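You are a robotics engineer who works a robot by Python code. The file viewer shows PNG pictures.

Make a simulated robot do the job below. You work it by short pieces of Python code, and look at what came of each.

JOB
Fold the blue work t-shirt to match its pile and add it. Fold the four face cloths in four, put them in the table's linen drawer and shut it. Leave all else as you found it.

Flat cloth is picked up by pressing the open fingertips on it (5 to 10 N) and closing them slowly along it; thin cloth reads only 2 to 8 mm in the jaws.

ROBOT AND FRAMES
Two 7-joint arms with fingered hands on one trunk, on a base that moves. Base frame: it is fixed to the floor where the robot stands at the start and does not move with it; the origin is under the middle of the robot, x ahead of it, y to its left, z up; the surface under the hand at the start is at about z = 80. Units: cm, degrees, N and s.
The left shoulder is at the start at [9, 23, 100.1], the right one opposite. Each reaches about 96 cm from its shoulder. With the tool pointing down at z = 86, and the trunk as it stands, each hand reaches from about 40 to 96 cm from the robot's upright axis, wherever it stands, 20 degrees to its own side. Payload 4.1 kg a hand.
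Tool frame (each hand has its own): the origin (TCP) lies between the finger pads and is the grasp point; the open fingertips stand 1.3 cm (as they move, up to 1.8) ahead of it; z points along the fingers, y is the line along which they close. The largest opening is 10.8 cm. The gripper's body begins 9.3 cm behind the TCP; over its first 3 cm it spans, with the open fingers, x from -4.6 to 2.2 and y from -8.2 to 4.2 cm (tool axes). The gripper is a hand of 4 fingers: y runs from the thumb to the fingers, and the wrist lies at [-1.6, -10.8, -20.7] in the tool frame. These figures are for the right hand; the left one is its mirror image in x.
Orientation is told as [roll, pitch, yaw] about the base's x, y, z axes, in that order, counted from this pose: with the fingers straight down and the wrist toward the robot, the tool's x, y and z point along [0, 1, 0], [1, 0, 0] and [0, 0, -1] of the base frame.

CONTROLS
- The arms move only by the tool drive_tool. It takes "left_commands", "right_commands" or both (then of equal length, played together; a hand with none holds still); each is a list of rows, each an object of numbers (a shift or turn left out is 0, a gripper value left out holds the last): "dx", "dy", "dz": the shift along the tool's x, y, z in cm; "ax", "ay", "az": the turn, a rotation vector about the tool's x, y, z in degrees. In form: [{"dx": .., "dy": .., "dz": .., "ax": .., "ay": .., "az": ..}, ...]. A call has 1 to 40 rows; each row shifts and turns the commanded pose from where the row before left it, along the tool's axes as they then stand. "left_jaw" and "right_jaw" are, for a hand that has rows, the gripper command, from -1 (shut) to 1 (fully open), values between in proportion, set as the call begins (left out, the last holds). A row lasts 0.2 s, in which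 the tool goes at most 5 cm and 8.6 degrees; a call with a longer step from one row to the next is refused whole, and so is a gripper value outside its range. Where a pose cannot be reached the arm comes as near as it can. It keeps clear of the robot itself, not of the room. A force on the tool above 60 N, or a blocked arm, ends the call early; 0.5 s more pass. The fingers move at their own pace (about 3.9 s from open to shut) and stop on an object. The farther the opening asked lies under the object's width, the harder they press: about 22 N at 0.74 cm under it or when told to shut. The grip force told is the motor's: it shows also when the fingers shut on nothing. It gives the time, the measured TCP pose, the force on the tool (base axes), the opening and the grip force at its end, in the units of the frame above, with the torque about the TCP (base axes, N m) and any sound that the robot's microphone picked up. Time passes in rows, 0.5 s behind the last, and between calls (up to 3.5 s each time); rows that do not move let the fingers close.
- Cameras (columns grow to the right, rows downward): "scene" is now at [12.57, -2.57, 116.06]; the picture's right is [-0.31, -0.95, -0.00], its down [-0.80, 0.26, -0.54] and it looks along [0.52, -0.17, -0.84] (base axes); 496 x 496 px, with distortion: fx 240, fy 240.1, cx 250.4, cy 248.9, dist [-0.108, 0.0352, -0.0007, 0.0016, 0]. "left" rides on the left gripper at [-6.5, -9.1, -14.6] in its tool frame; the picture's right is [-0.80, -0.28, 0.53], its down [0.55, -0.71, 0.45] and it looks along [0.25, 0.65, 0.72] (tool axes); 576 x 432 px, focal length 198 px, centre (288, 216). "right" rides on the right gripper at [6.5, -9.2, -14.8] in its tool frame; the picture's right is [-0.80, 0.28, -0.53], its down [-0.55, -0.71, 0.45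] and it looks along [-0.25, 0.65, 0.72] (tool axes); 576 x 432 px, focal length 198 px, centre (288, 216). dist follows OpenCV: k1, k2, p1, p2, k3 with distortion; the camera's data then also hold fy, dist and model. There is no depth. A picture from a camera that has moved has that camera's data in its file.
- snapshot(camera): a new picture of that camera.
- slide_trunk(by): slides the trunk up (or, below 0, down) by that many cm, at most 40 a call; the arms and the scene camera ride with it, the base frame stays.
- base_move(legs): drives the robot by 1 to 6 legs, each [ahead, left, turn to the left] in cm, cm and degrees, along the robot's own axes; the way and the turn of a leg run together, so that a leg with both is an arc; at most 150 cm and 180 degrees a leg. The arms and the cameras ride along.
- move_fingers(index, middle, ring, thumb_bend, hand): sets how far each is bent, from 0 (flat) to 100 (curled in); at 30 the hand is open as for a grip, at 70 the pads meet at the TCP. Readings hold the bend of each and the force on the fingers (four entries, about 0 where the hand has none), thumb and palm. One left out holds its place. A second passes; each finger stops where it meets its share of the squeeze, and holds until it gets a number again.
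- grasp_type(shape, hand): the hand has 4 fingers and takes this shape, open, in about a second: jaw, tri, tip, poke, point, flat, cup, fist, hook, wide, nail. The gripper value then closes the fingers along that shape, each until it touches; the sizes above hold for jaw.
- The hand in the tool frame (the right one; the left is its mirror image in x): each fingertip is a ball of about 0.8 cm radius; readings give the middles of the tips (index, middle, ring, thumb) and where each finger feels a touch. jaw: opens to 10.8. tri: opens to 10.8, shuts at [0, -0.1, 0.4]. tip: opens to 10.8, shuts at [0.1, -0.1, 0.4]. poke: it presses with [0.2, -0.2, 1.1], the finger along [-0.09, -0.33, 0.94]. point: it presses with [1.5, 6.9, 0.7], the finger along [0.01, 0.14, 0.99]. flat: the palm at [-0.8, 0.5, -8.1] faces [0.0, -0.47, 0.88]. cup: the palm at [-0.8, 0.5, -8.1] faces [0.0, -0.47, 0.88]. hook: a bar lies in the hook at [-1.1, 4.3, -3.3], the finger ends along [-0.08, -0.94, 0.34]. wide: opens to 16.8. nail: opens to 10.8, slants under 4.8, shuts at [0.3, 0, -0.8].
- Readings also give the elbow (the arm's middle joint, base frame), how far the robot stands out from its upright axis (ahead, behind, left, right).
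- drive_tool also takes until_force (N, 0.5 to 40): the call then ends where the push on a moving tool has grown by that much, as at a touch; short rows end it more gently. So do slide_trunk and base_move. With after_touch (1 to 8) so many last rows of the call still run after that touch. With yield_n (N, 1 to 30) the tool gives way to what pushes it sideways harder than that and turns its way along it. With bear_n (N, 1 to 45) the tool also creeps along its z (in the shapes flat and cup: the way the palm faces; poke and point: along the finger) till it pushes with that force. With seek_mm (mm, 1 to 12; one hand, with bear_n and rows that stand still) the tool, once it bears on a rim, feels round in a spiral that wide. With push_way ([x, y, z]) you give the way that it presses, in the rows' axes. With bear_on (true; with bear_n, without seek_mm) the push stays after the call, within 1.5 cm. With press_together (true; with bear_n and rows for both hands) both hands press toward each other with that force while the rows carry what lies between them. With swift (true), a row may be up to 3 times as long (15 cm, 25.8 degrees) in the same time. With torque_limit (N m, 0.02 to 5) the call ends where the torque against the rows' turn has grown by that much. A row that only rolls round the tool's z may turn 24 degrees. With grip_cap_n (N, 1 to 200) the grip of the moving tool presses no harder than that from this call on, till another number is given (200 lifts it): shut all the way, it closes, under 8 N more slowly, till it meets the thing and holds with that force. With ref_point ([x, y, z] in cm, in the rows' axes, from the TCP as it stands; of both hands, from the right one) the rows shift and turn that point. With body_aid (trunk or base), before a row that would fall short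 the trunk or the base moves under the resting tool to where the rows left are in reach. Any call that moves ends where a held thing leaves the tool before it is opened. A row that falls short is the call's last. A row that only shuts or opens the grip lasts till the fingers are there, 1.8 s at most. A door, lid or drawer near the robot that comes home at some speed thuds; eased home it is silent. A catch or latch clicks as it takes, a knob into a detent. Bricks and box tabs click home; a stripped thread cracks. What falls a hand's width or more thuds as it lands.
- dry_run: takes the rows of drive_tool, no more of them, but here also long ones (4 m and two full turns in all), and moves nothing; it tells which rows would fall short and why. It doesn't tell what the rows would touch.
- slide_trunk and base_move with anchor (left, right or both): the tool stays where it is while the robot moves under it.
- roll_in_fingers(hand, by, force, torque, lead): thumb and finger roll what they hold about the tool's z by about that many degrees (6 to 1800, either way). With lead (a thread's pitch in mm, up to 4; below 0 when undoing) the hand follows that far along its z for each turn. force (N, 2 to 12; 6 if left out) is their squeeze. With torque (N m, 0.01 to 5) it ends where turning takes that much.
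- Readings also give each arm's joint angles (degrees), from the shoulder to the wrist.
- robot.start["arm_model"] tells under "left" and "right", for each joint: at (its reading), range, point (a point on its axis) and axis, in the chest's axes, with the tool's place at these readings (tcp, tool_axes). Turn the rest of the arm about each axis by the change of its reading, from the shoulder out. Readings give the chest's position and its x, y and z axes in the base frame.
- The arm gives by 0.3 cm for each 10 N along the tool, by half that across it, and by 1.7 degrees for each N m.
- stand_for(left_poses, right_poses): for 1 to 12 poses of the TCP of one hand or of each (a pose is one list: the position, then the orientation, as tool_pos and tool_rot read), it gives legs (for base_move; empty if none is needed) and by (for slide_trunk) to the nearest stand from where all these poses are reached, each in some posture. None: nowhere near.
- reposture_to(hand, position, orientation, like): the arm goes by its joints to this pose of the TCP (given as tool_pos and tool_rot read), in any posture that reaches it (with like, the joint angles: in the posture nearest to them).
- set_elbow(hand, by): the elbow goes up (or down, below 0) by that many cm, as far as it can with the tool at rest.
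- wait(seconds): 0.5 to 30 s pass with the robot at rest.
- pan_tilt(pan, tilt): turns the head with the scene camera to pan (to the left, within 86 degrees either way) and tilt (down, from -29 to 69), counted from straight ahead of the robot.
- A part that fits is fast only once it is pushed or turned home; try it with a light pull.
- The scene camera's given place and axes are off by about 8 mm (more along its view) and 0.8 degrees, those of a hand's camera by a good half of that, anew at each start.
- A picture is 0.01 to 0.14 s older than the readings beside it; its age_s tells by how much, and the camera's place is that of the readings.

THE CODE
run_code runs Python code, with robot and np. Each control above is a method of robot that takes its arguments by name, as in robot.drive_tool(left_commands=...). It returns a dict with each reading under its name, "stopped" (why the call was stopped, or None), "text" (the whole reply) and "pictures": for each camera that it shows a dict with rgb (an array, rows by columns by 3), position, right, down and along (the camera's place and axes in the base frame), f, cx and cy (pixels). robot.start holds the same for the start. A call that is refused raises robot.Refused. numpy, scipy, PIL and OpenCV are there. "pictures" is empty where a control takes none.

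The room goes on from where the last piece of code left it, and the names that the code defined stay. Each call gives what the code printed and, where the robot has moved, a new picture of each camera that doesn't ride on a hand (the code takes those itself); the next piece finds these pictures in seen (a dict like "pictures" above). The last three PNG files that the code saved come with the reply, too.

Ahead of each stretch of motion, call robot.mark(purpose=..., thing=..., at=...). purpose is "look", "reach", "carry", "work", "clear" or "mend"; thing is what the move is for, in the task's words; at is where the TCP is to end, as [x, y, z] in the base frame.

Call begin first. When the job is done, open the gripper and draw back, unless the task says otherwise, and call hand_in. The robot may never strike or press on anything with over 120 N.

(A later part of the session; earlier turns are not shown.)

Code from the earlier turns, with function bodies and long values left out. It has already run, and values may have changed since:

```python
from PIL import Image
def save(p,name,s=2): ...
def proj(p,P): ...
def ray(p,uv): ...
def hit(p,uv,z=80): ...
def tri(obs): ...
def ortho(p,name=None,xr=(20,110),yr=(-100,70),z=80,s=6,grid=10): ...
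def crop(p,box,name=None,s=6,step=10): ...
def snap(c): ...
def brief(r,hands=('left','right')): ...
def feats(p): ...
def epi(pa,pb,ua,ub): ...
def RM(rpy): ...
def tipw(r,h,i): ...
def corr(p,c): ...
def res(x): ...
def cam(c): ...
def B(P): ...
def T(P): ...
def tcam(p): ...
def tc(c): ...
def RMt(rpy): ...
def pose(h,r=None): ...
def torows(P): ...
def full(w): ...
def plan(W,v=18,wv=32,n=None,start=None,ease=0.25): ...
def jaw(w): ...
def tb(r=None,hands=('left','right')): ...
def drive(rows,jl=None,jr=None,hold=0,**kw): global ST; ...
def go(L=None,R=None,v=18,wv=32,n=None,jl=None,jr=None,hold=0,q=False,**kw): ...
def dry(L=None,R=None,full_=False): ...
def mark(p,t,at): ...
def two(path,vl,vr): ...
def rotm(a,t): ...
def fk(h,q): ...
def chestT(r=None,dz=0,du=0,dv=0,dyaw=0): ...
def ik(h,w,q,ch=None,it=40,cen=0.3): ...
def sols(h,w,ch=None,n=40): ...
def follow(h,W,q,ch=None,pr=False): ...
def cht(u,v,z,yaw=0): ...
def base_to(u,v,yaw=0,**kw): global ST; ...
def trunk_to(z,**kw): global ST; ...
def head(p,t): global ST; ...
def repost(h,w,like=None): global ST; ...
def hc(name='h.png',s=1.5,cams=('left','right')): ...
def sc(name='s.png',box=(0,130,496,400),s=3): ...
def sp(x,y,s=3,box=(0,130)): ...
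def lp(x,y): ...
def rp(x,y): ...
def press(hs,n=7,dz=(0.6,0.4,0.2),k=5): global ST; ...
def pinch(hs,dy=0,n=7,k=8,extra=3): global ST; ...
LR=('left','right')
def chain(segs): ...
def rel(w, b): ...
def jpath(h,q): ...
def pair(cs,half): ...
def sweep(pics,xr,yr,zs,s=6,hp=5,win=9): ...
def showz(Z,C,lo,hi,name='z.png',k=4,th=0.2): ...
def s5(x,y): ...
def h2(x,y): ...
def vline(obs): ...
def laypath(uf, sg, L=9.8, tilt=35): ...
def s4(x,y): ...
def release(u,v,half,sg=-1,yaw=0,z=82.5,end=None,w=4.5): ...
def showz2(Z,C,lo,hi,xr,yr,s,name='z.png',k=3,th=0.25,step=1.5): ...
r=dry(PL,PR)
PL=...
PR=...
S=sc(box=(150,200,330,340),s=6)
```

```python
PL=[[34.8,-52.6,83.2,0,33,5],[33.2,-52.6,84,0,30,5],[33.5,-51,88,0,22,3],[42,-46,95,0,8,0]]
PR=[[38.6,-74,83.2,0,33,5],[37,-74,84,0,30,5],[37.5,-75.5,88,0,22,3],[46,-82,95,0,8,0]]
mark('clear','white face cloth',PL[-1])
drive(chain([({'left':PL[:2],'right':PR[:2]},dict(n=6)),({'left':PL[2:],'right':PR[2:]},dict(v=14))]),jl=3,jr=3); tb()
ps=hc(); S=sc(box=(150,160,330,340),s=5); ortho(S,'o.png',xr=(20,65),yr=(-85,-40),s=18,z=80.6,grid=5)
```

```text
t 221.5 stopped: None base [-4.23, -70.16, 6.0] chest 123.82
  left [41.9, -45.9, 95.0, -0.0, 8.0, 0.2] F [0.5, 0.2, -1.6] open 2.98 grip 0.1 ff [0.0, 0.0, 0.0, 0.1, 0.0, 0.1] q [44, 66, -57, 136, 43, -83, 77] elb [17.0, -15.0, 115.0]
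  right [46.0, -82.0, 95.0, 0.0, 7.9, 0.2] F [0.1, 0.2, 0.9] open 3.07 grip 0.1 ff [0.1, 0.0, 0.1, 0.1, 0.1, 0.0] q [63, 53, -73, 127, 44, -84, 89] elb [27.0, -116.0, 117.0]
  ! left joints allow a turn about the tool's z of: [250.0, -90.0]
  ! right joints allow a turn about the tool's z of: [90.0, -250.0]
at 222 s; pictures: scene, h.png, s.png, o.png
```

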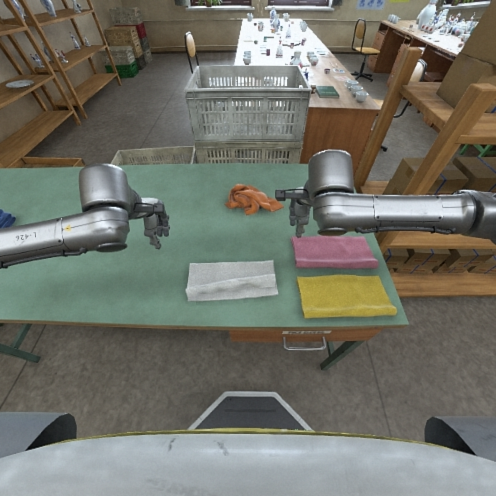

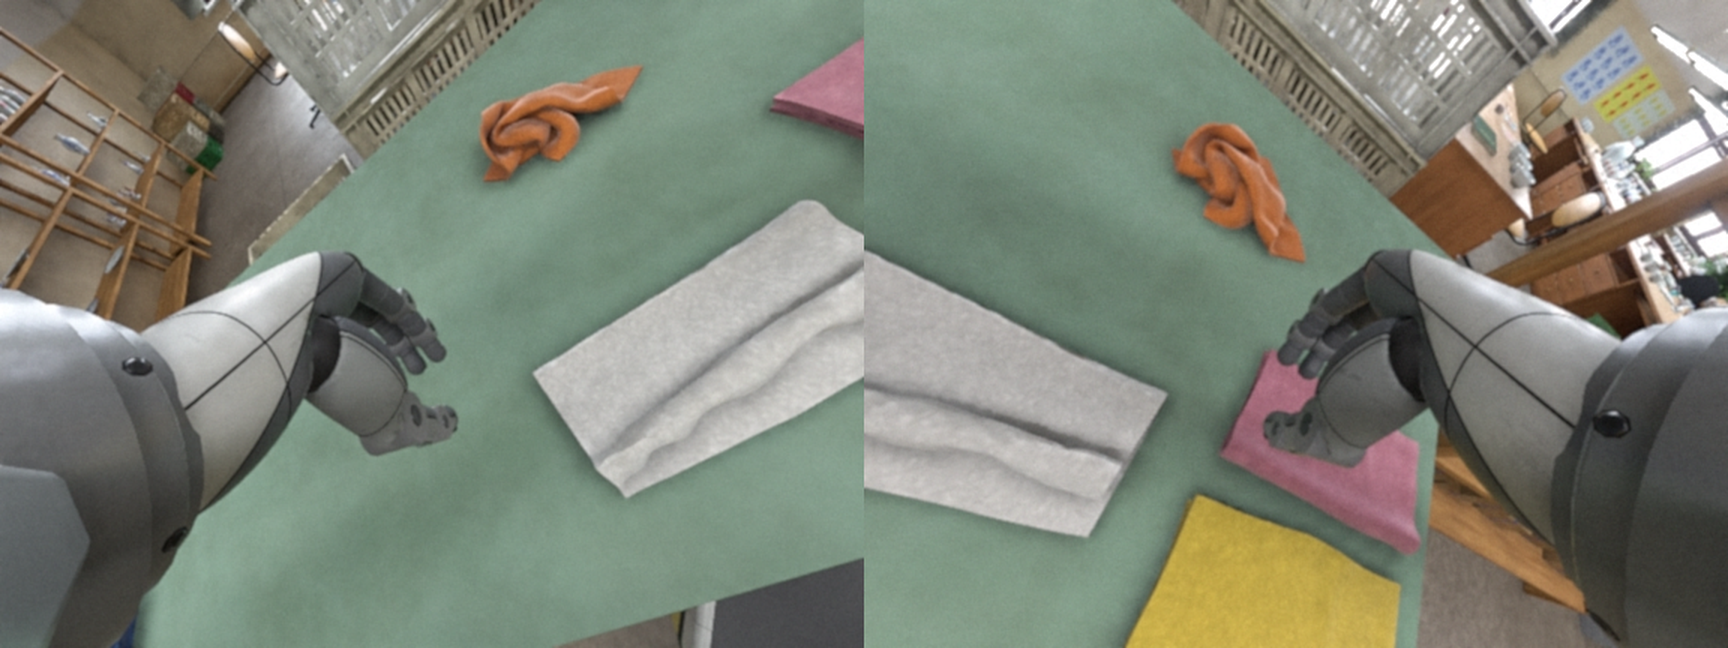

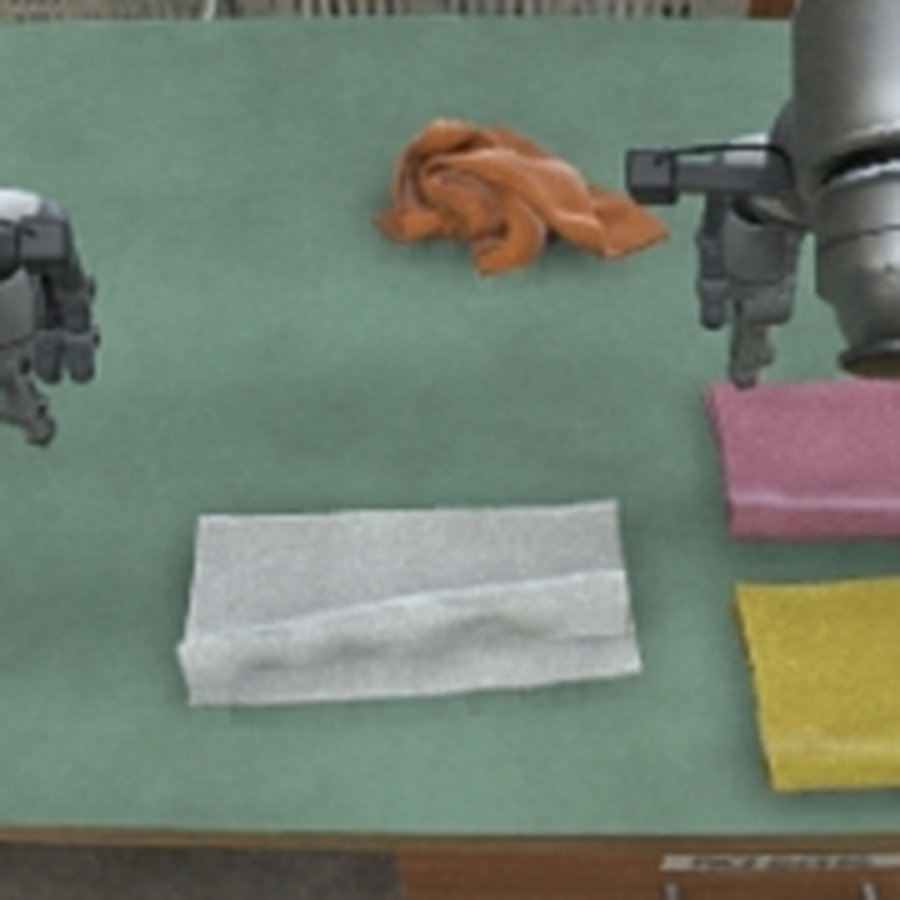

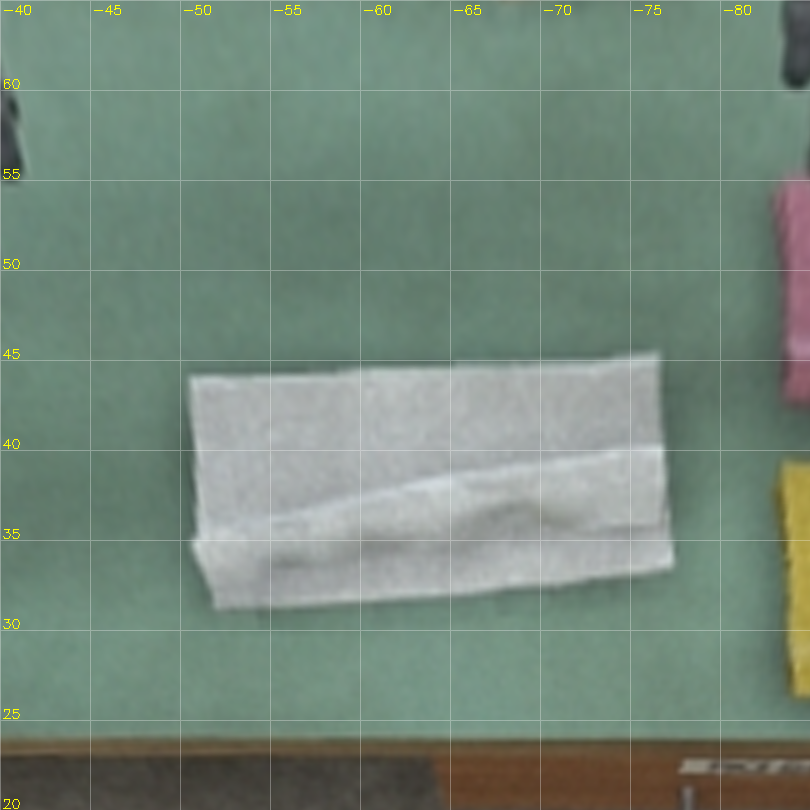

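```python
Z,C=sweep(ps,(28,50),(-80,-48),np.arange(79.6,85,0.12),s=12,hp=5,win=6)
showz2(Z,C,80,84,(28,50),(-80,-48),12)
a=np.hstack([crop(ps[0],(350,170,576,340),s=4),crop(ps[1],(0,200,210,370),s=4)]); Image.fromarray(a).save('c1.png')
print('left ridge top',tri([(ps[0],lp(596,468)),(S,sp(179,651,5,(150,160)))]),'right ridge',tri([(ps[1],rp(1122,459)),(S,sp(624,572,5,(150,160)))]),'right edge',tri([(ps[1],rp(1104,498)),(S,sp(628,635,5,(150,160)))]),'fold R',tri([(ps[1],rp(1167,395)),(S,sp(615,501,5,(150,160)))]))
```

```text
left ridge top (array([ 33.92, -51.13,  81.88]), [array([ 0.1, -0.1]), array([-0.,  0.])]) right ridge (array([ 38.83, -76.49,  82.75]), [array([0.4, 0.3]), array([-0.2, -0. ])]) right edge (array([ 36.01, -76.93,  80.31]), [array([-0.8, -0.5]), array([0.4, 0. ])]) fold R (array([ 44.73, -76.5 ,  81.49]), [array([-0.5, -0.4]), array([0.3, 0. ])])
at 222 s; pictures: z.png, c1.png
```

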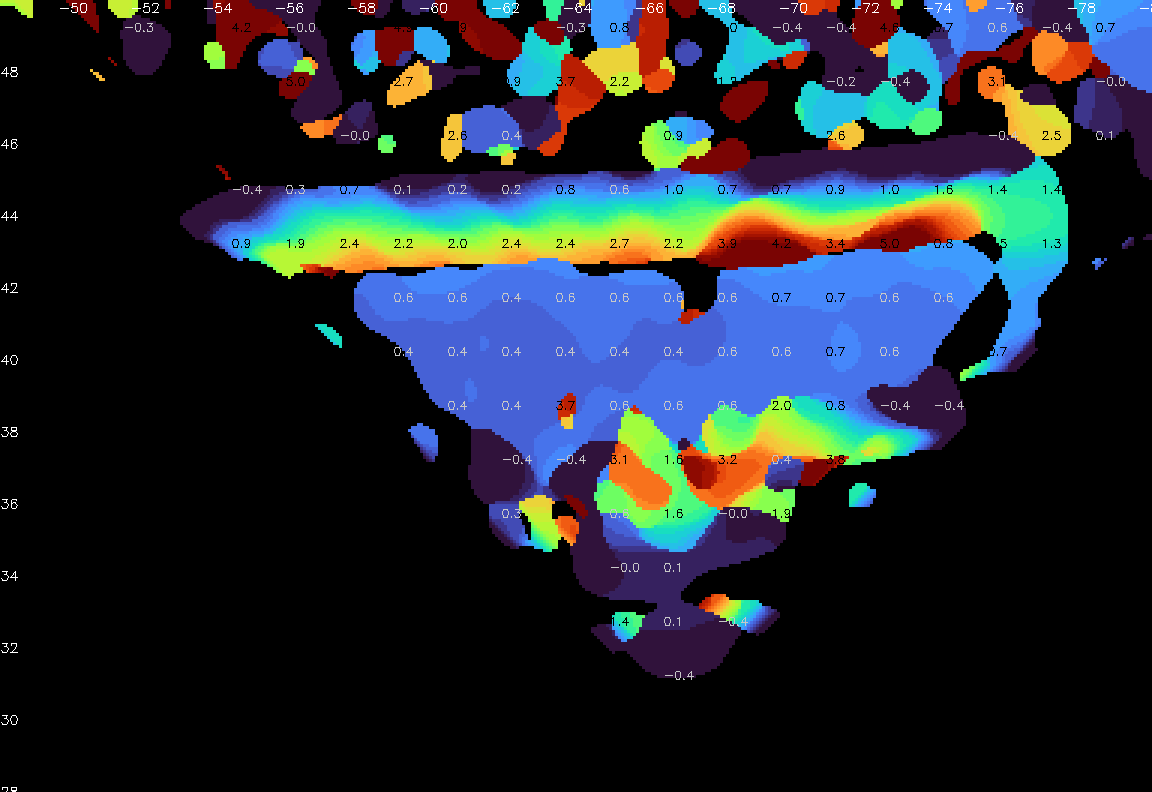

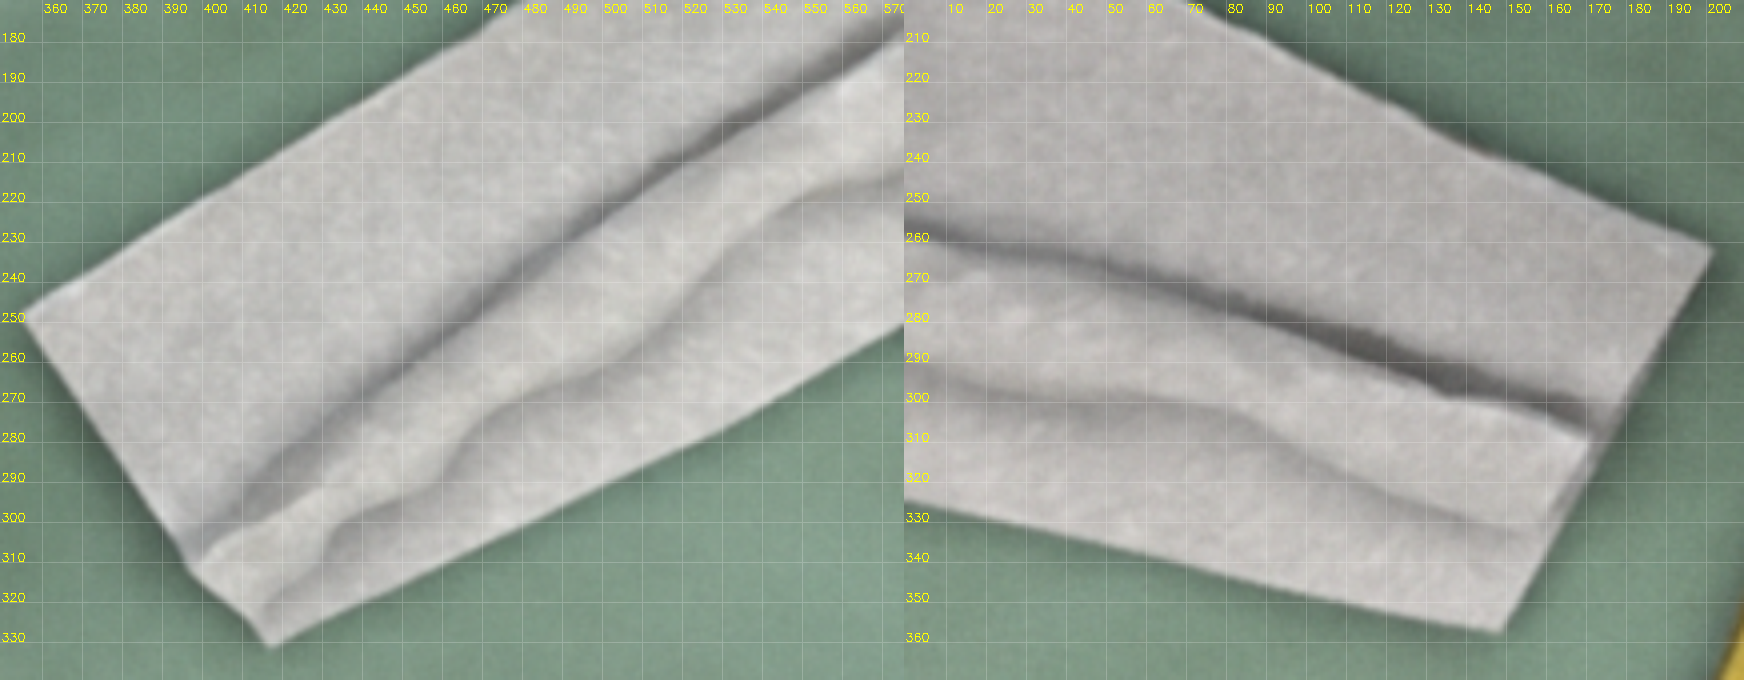

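```python
PL=[[37,-54,88,0,-1.5,-2],[36.2,-55.8,85,0,-1.5,-3],[36.1,-55.9,83,0,-1.5,-3]]; PR=[[40,-74,88,0,-1.5,14],[38.8,-72.2,85,0,-1.5,17],[38.7,-72.1,83,0,-1.5,17]]
r=dry(PL,PR)
if 'every row' in r['text']:
    mark('mend','white face cloth',PL[-1])
    go(L=PL,R=PR,v=13,jl=2.7,jr=2.7,q=True); press(LR,n=5,dz=(0.5,0.4,0.2),k=4); tb()
    ps=hc()
```

```text
every row is in reach
left fingertips at the last pose, as now bent (base frame): [[44.2, -52.4, 82.5], [44.1, -50.6, 82.5], [44.0, -48.9, 83.0], [39.5, -51.7, 82.6]]
right fingertips at the last pose, as now bent (base frame): [[47.8, -66.0, 82.7], [48.6, -67.6, 82.7], [49.3, -69.2, 83.1], [43.9, -68.6, 82.7]]
t 225.7 stopped: None base [-4.22, -70.16, 6.0] chest 123.77
  left [36.1, -55.9, 82.0, 0.1, -1.4, -3.1] F [-0.6, -0.2, 5.2] open 2.62 grip 0.2 ff [0.0, 0.1, 0.0, 0.0, 0.0, 0.1] q [32, 48, -75, 131, 3, -85, 86] elb [15.0, -21.0, 102.0]
  right [38.7, -72.0, 81.9, -0.2, -1.4, 16.7] F [-0.0, 0.8, 5.2] open 2.54 grip 0.1 ff [0.1, 0.0, 0.0, 0.0, 0.1, 0.1] q [51, 38, -89, 123, 11, -78, 90] elb [26.0, -110.0, 106.0]
  ! left joints allow a turn about the tool's z of: [100.0, -40.0]
  ! right joints allow a turn about the tool's z of: [50.0, -240.0]
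at 226 s; pictures: scene, h.png
```

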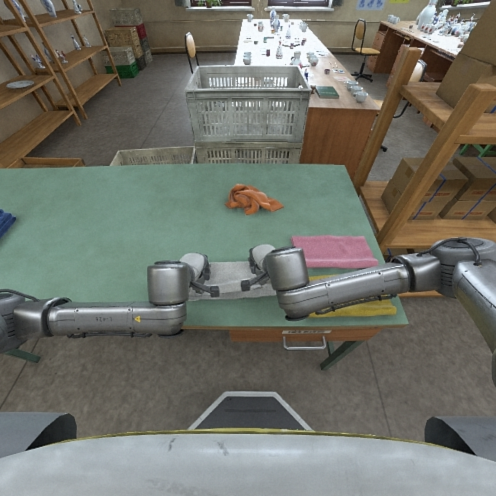

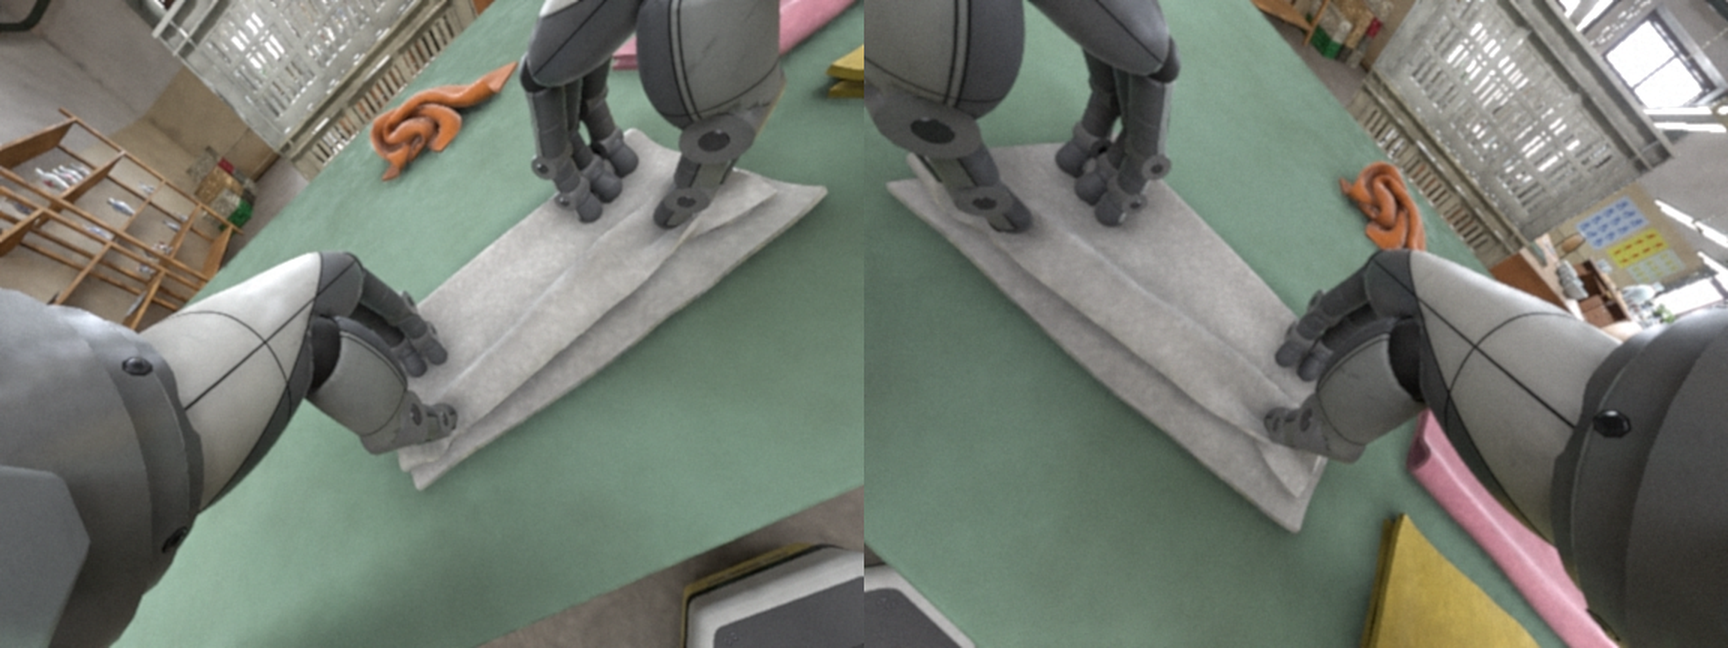

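```python
mark('mend','white face cloth',[35,-55.9,82])
ST=robot.drive_tool(left_commands=[{'dy':-1.1/4}]*4+[{'dz':0}]*2,right_commands=[{'dy':-1.4/4}]*4+[{'dz':0}]*2,left_jaw=jaw(4.9),right_jaw=jaw(5.4),bear_n=5); tb()
ps=hc()
```

```text
t 227.4 stopped: None base [-4.22, -70.16, 6.0] chest 123.78
  left [35.1, -55.8, 81.8, 0.1, -1.7, -3.1] F [2.8, -1.4, 2.4] open 3.5 grip 3.2 ff [0.0, 0.1, 0.1, 0.0, 0.1, 0.1] q [31, 48, -75, 132, 1, -86, 86] elb [15.0, -21.0, 101.0]
  right [37.4, -72.5, 81.7, -0.1, -1.5, 16.7] F [0.1, 1.0, 3.2] open 3.22 grip 2.8 ff [0.0, 0.1, 0.0, 0.0, 0.1, 0.0] q [50, 39, -90, 124, 8, -79, 90] elb [25.0, -111.0, 105.0]
  ! left joints allow a turn about the tool's z of: [100.0, -30.0]
  ! right joints allow a turn about the tool's z of: [80.0, -230.0]
at 228 s; pictures: scene, h.png
```

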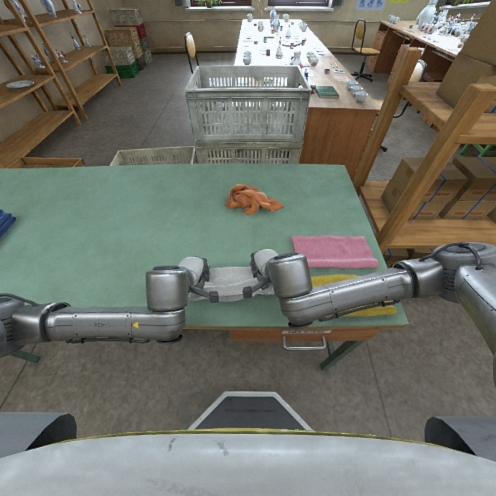

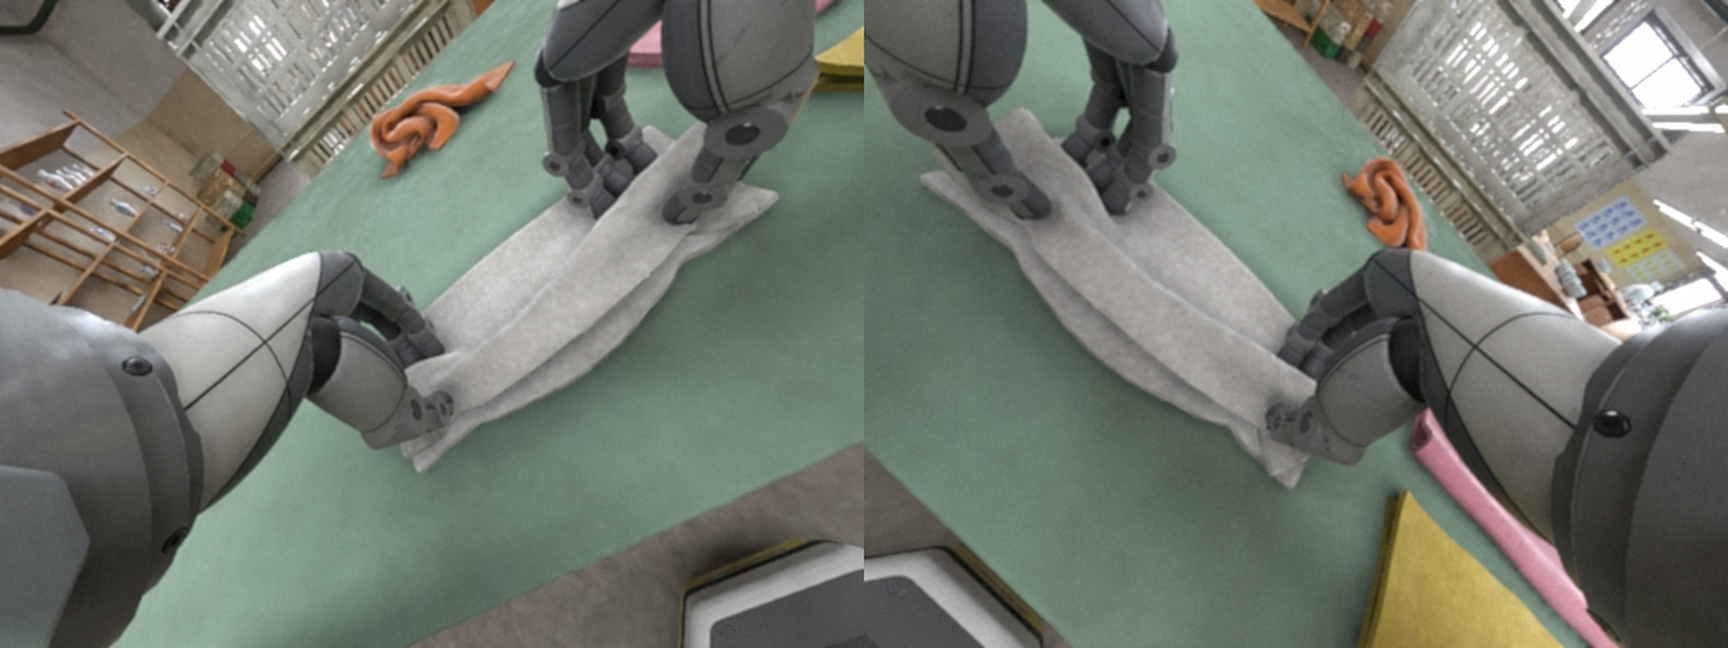

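```python
for h in LR: print(ST[h+'_fingertips'],[np.round(T(tipw(ST,h,i)),1).tolist() for i in range(4)],ST[h+'_bend'])
S=sc(box=(150,220,330,340),s=7)
```

```text
[[-0.78, 2.49, 0.4], [1.0, 2.86, 0.43], [2.64, 2.63, -0.03], [-0.05, -1.22, -0.07]] [[37.6, -56.7, 81.4], [38.0, -55.0, 81.4], [37.9, -53.3, 81.9], [33.9, -55.8, 81.8]] [58.0, 54.0, 57.0, 62.0]
[[0.73, 1.89, 0.28], [-0.97, 2.25, 0.39], [-2.68, 2.14, 0.06], [-0.06, -1.56, 0.12]] [[39.0, -71.2, 81.4], [39.8, -72.7, 81.4], [40.2, -74.4, 81.7], [35.9, -73.0, 81.5]] [63.0, 59.0, 61.0, 60.0]
at 228 s; pictures: s.png
```

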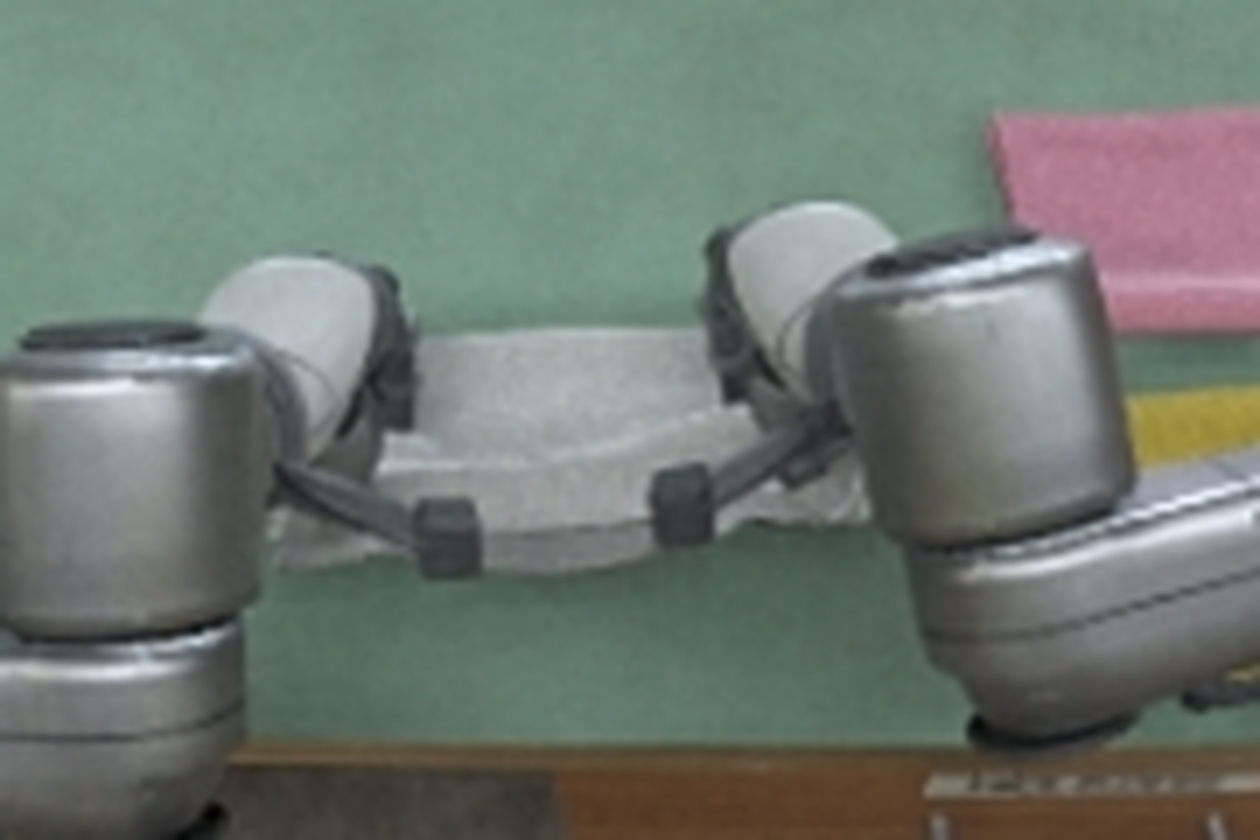

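```python
mark('mend','white face cloth',[36,-50,92])
go(L=[[35.1,-55.8,84.5,0,-1.5,-3],[36,-51,91,0,0,0]],R=[[37.4,-72.5,84.5,0,-1.5,16],[39,-78,91,0,0,8]],v=10,jl=3,jr=3)
ps=hc(); S=sc(box=(150,220,330,340),s=7)
```

```text
t 229.5 stopped: stopped in row 6 (left hand): the held thing left the tool; the commanded pose is now the measured one base [-4.23, -70.16, 6.0] chest 123.8
  left [35.5, -53.1, 89.3, -0.2, -0.5, -1.6] F [0.6, -0.3, -1.8] open 3.0 grip 0.1 ff [0.1, 0.0, 0.0, 0.0, 0.1, 0.1] q [35, 54, -68, 142, 13, -92, 85] elb [16.0, -19.0, 105.0]
  right [38.3, -75.6, 89.4, 0.0, -0.6, 11.3] F [1.3, -1.3, -0.2] open 2.9 grip 0.1 ff [0.0, 0.0, 0.0, 0.1, 0.0, 0.1] q [54, 45, -83, 134, 19, -87, 92] elb [26.0, -113.0, 110.0]
  ! left joints allow a turn about the tool's z of: [310.0, -30.0]
  ! right joints allow a turn about the tool's z of: [70.0, -80.0]
  ! stopped in row 6 (left hand): the held thing left the tool; the commanded pose is now the measured one
at 229 s; pictures: scene, h.png, s.png
```

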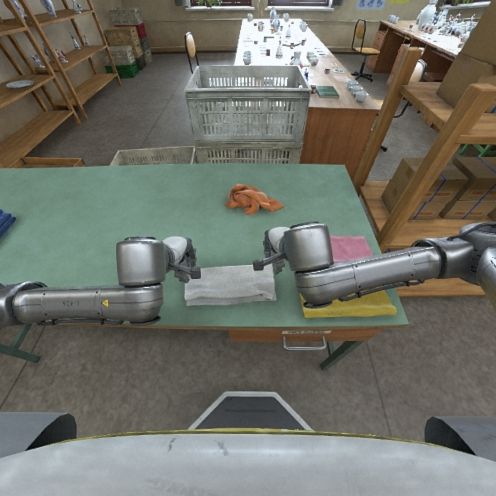

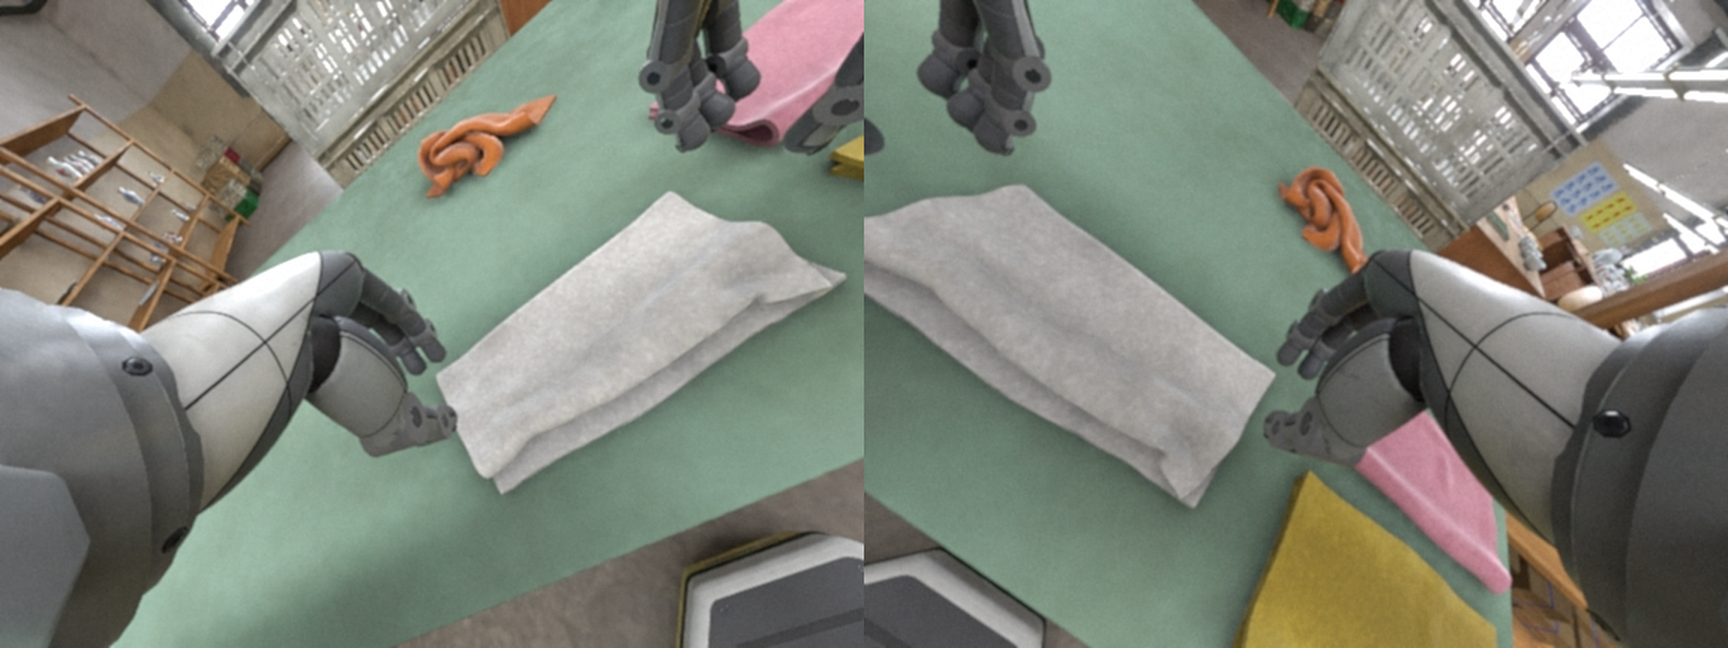

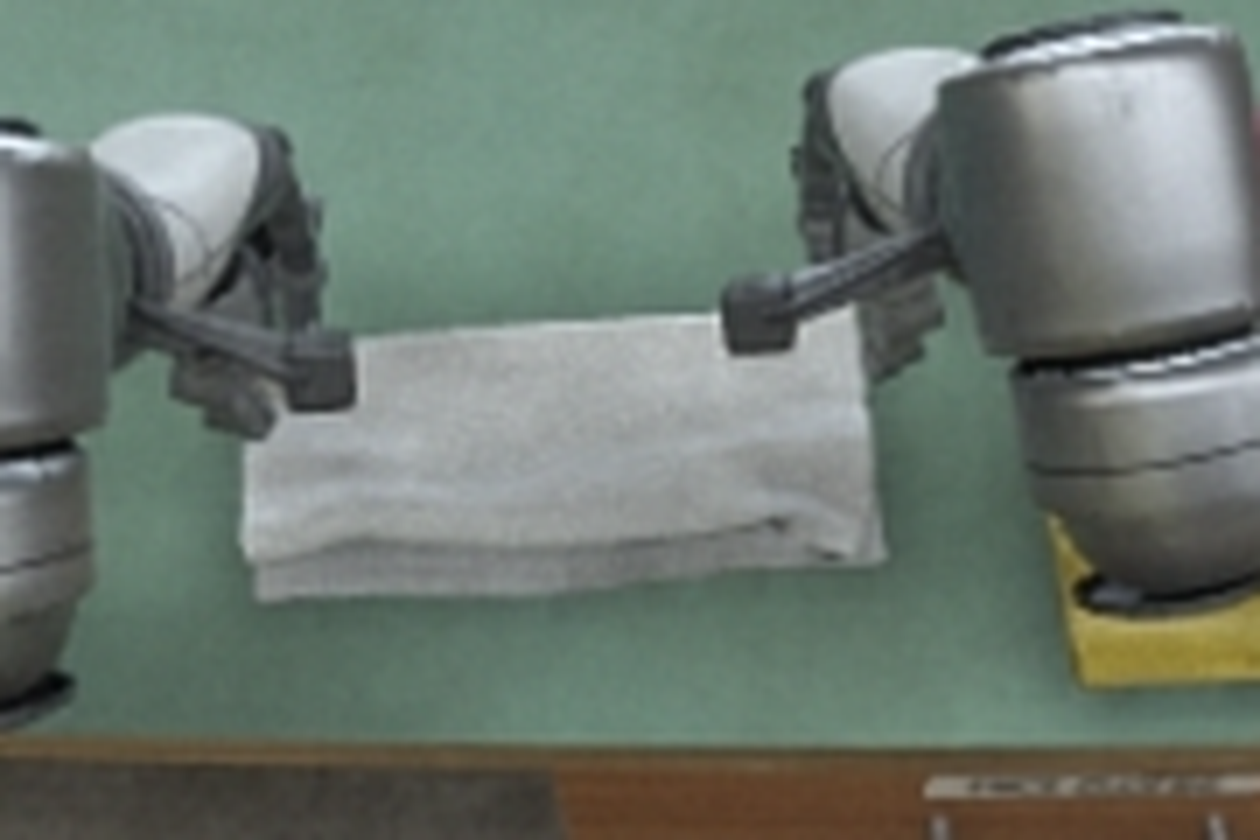

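```python
ortho(S,'o.png',xr=(20,90),yr=(-90,-40),s=14,z=80.6,grid=5)
Z,C=sweep(ps,(26,50),(-80,-48),np.arange(79.6,85,0.12),s=12,hp=5,win=6)
showz2(Z,C,80,84,(26,50),(-80,-48),12)
```

```text
at 229 s; pictures: o.png, z.png
```

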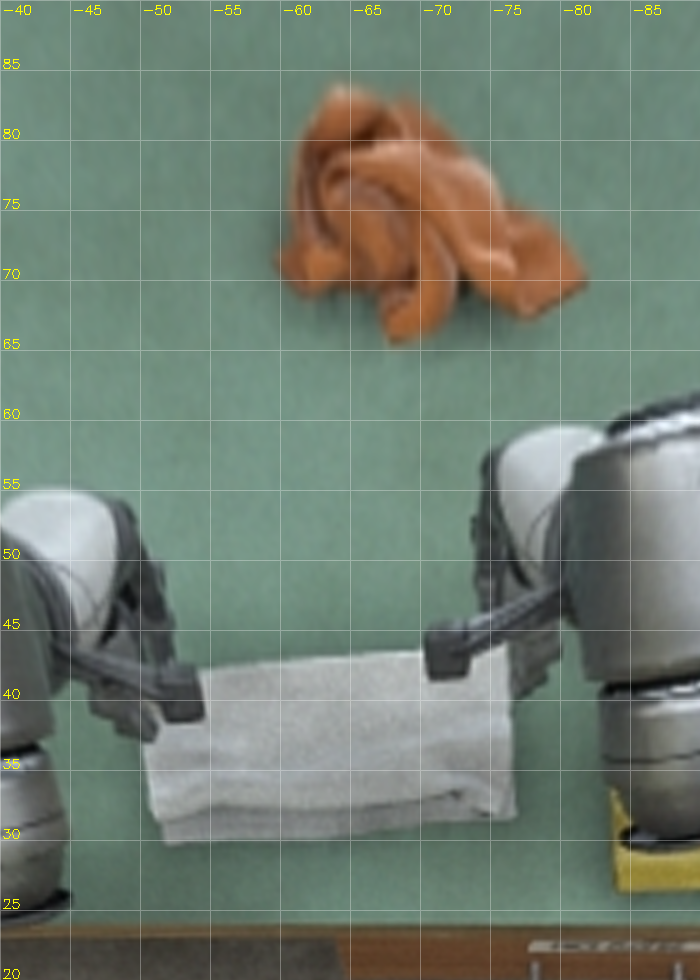

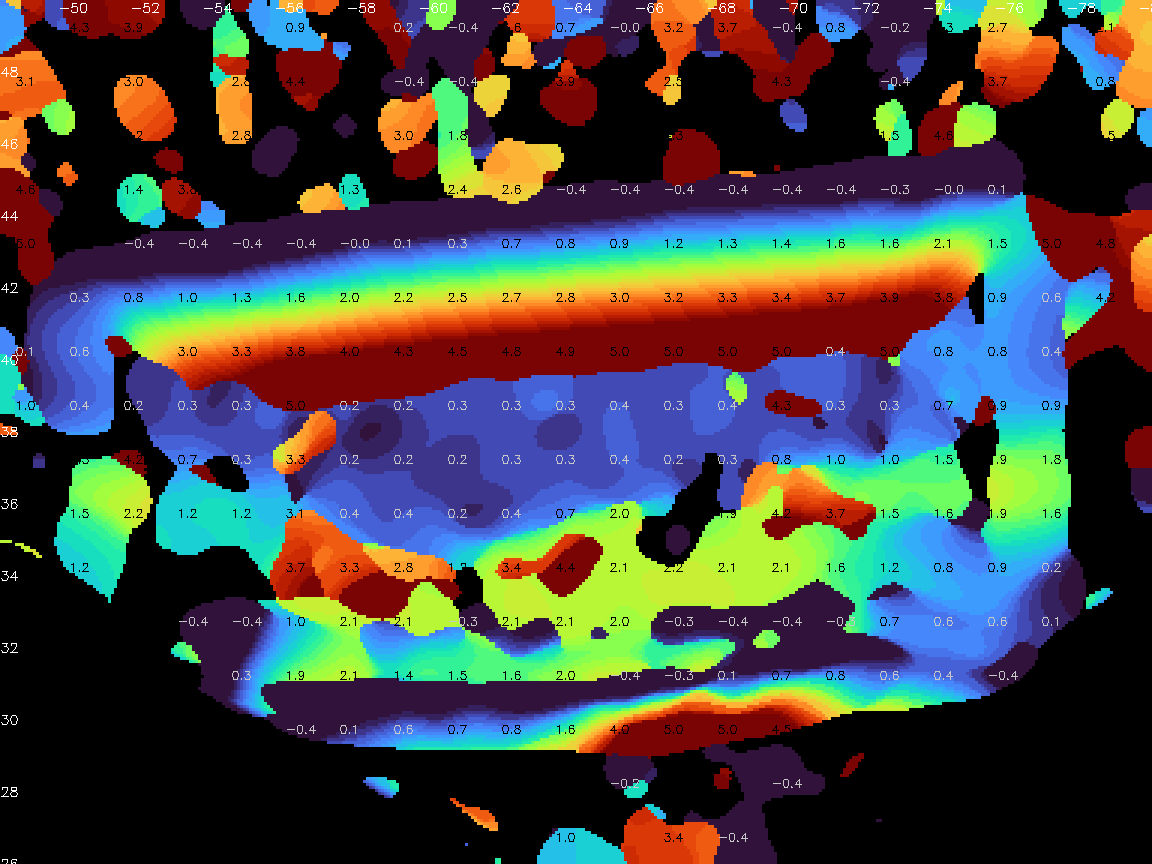

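```python
PL=[[50,-54,93,0,0,0],[66,-58,91,0,0,-10]]; PR=[[52,-79,93,0,0,10],[68,-82,91,0,0,15]]
mark('reach','orange face cloth',PR[-1])
go(L=PL,R=PR,v=17)
ps=hc(); S=tc('scene')
def zoom(p,P,r=75,s=5):
    c=proj(p,np.array(P,float)); x0=int(np.clip(c[0]-r,0,p['rgb'].shape[1]-2*r)); y0=int(np.clip(c[1]-r,0,p['rgb'].shape[0]-2*r)); return crop(p,(x0,y0,x0+2*r,y0+2*r),s=s)
Image.fromarray(np.hstack([zoom(p,(73,-70,82),r=100,s=4) for p in ps])).save('c1.png')
```

```text
t 232.8 stopped: None base [-4.22, -70.16, 6.0] chest 123.78
  left [66.0, -58.0, 91.1, 0.0, 0.1, -9.9] F [-0.1, -1.6, -0.1] open 3.0 grip 0.1 ff [0.0, 0.0, 0.1, 0.1, 0.1, 0.1] q [60, 36, -63, 86, 40, -64, 55] elb [30.0, -31.0, 111.0]
  right [67.9, -82.0, 91.1, 0.2, -0.2, 14.7] F [1.5, -2.3, 2.0] open 2.9 grip 0.0 ff [0.0, 0.1, 0.0, 0.0, 0.0, 0.0] q [68, 40, -76, 82, 49, -52, 54] elb [31.0, -108.0, 116.0]
  ! left joints allow a turn about the tool's z of: [80.0, -100.0]
  ! right joints allow a turn about the tool's z of: [90.0, -70.0]
at 233 s; pictures: scene, h.png, c1.png
```

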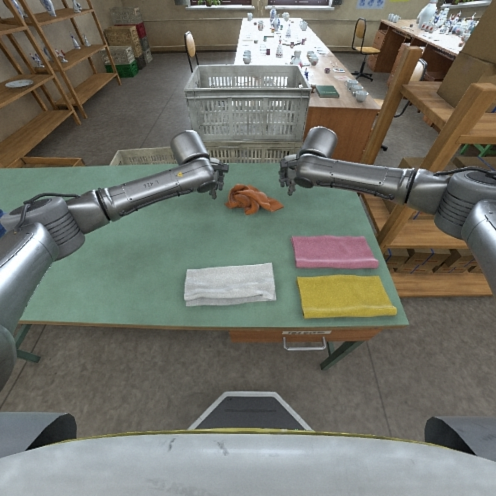

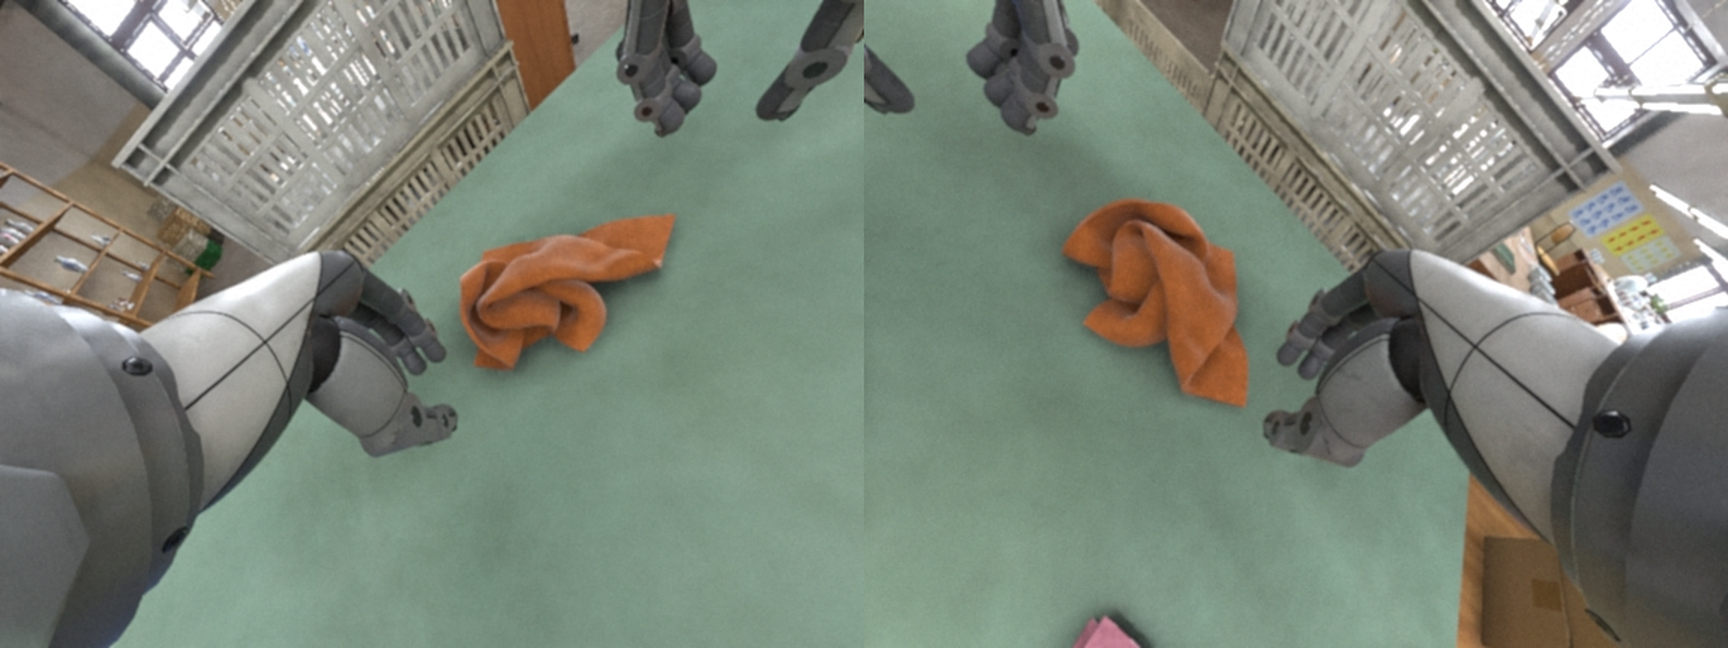

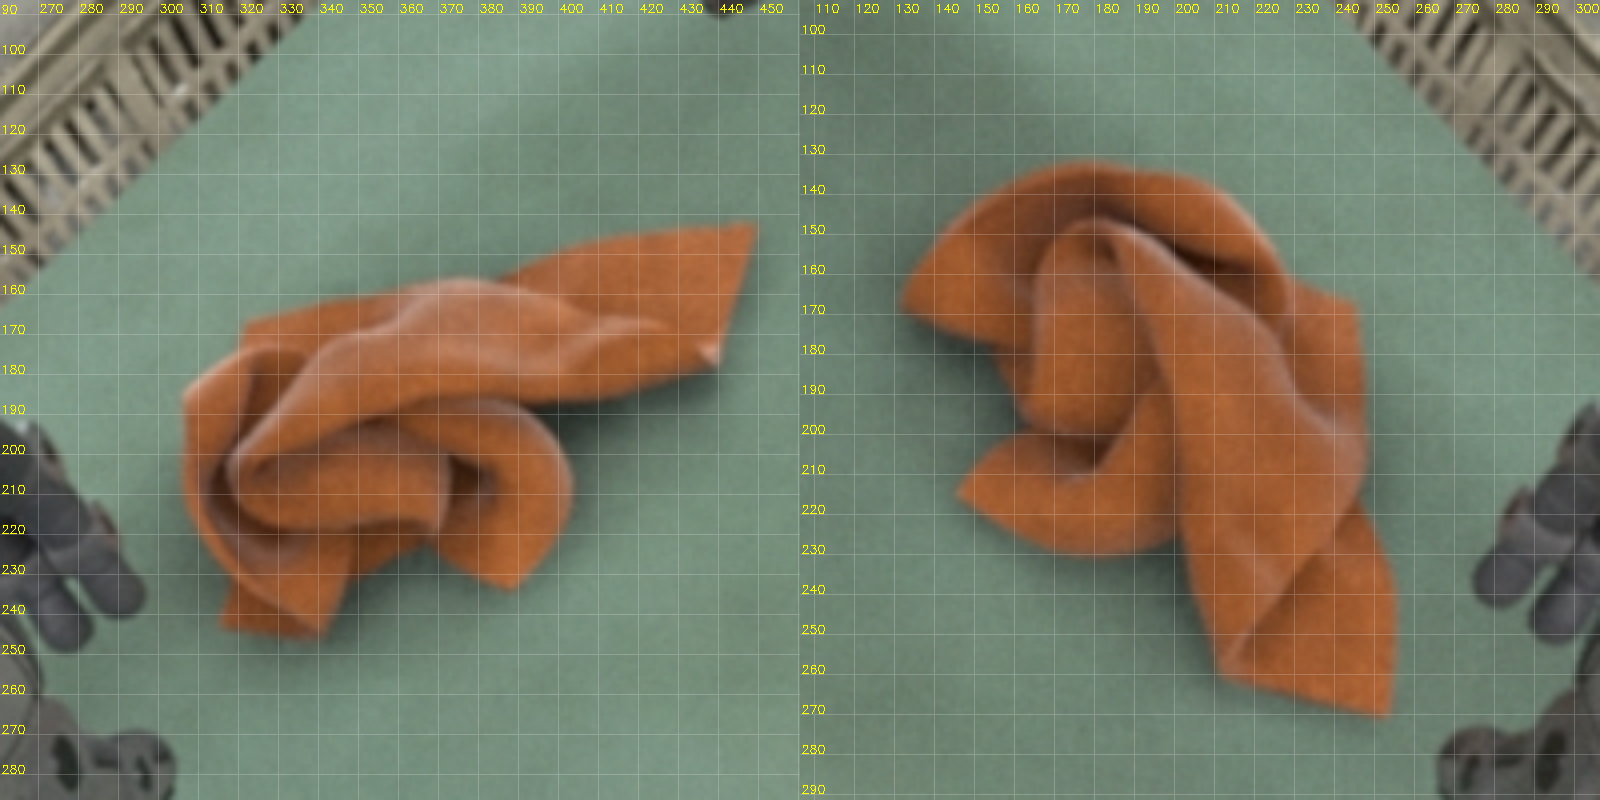

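```python
for nm,a,b in (('oR',(449.5,142.5),(254,270.5)),('oN',(389,234),(145.5,214.5)),('F',(322,167),(246,167)),('fold',(440,178),(211,260)),('Lfold',(341,246),(132,167))):
    print(nm,tri([(ps[0],a),(ps[1],b)]))
Z,C=sweep(ps,(62,88),(-85,-56),np.arange(79.6,88,0.15),s=12,hp=5,win=5)
showz2(Z,C,80,87,(62,88),(-85,-56),12,th=0.35)
a=ortho(ps[0],'t1.png',xr=(62,88),yr=(-85,-56),s=26,z=80.4,grid=2); b=ortho(ps[1],'t2.png',xr=(62,88),yr=(-85,-56),s=26,z=80.4,grid=2)
Image.fromarray(np.hstack([np.array(Image.open('t1.png')),np.array(Image.open('t2.png'))])).save('o.png')
import os; os.remove('t1.png'); os.remove('t2.png')
```

```text
oR (array([ 70.53, -82.4 ,  80.06]), [array([0.3, 0.2]), array([ 0.2, -0.2])])
oN (array([ 65.88, -67.86,  80.13]), [array([-0.1, -0.1]), array([-0.1,  0.1])])
F (array([ 84.12, -68.98,  79.94]), [array([0.1, 0.1]), array([ 0. , -0.1])])
fold (array([ 67.22, -77.19,  80.59]), [array([0.2, 0.1]), array([ 0.1, -0.2])])
Lfold (array([ 68.51, -62.1 ,  80.92]), [array([-0.4, -0.4]), array([-0.6,  0.4])])
at 233 s; pictures: z.png, o.png
```

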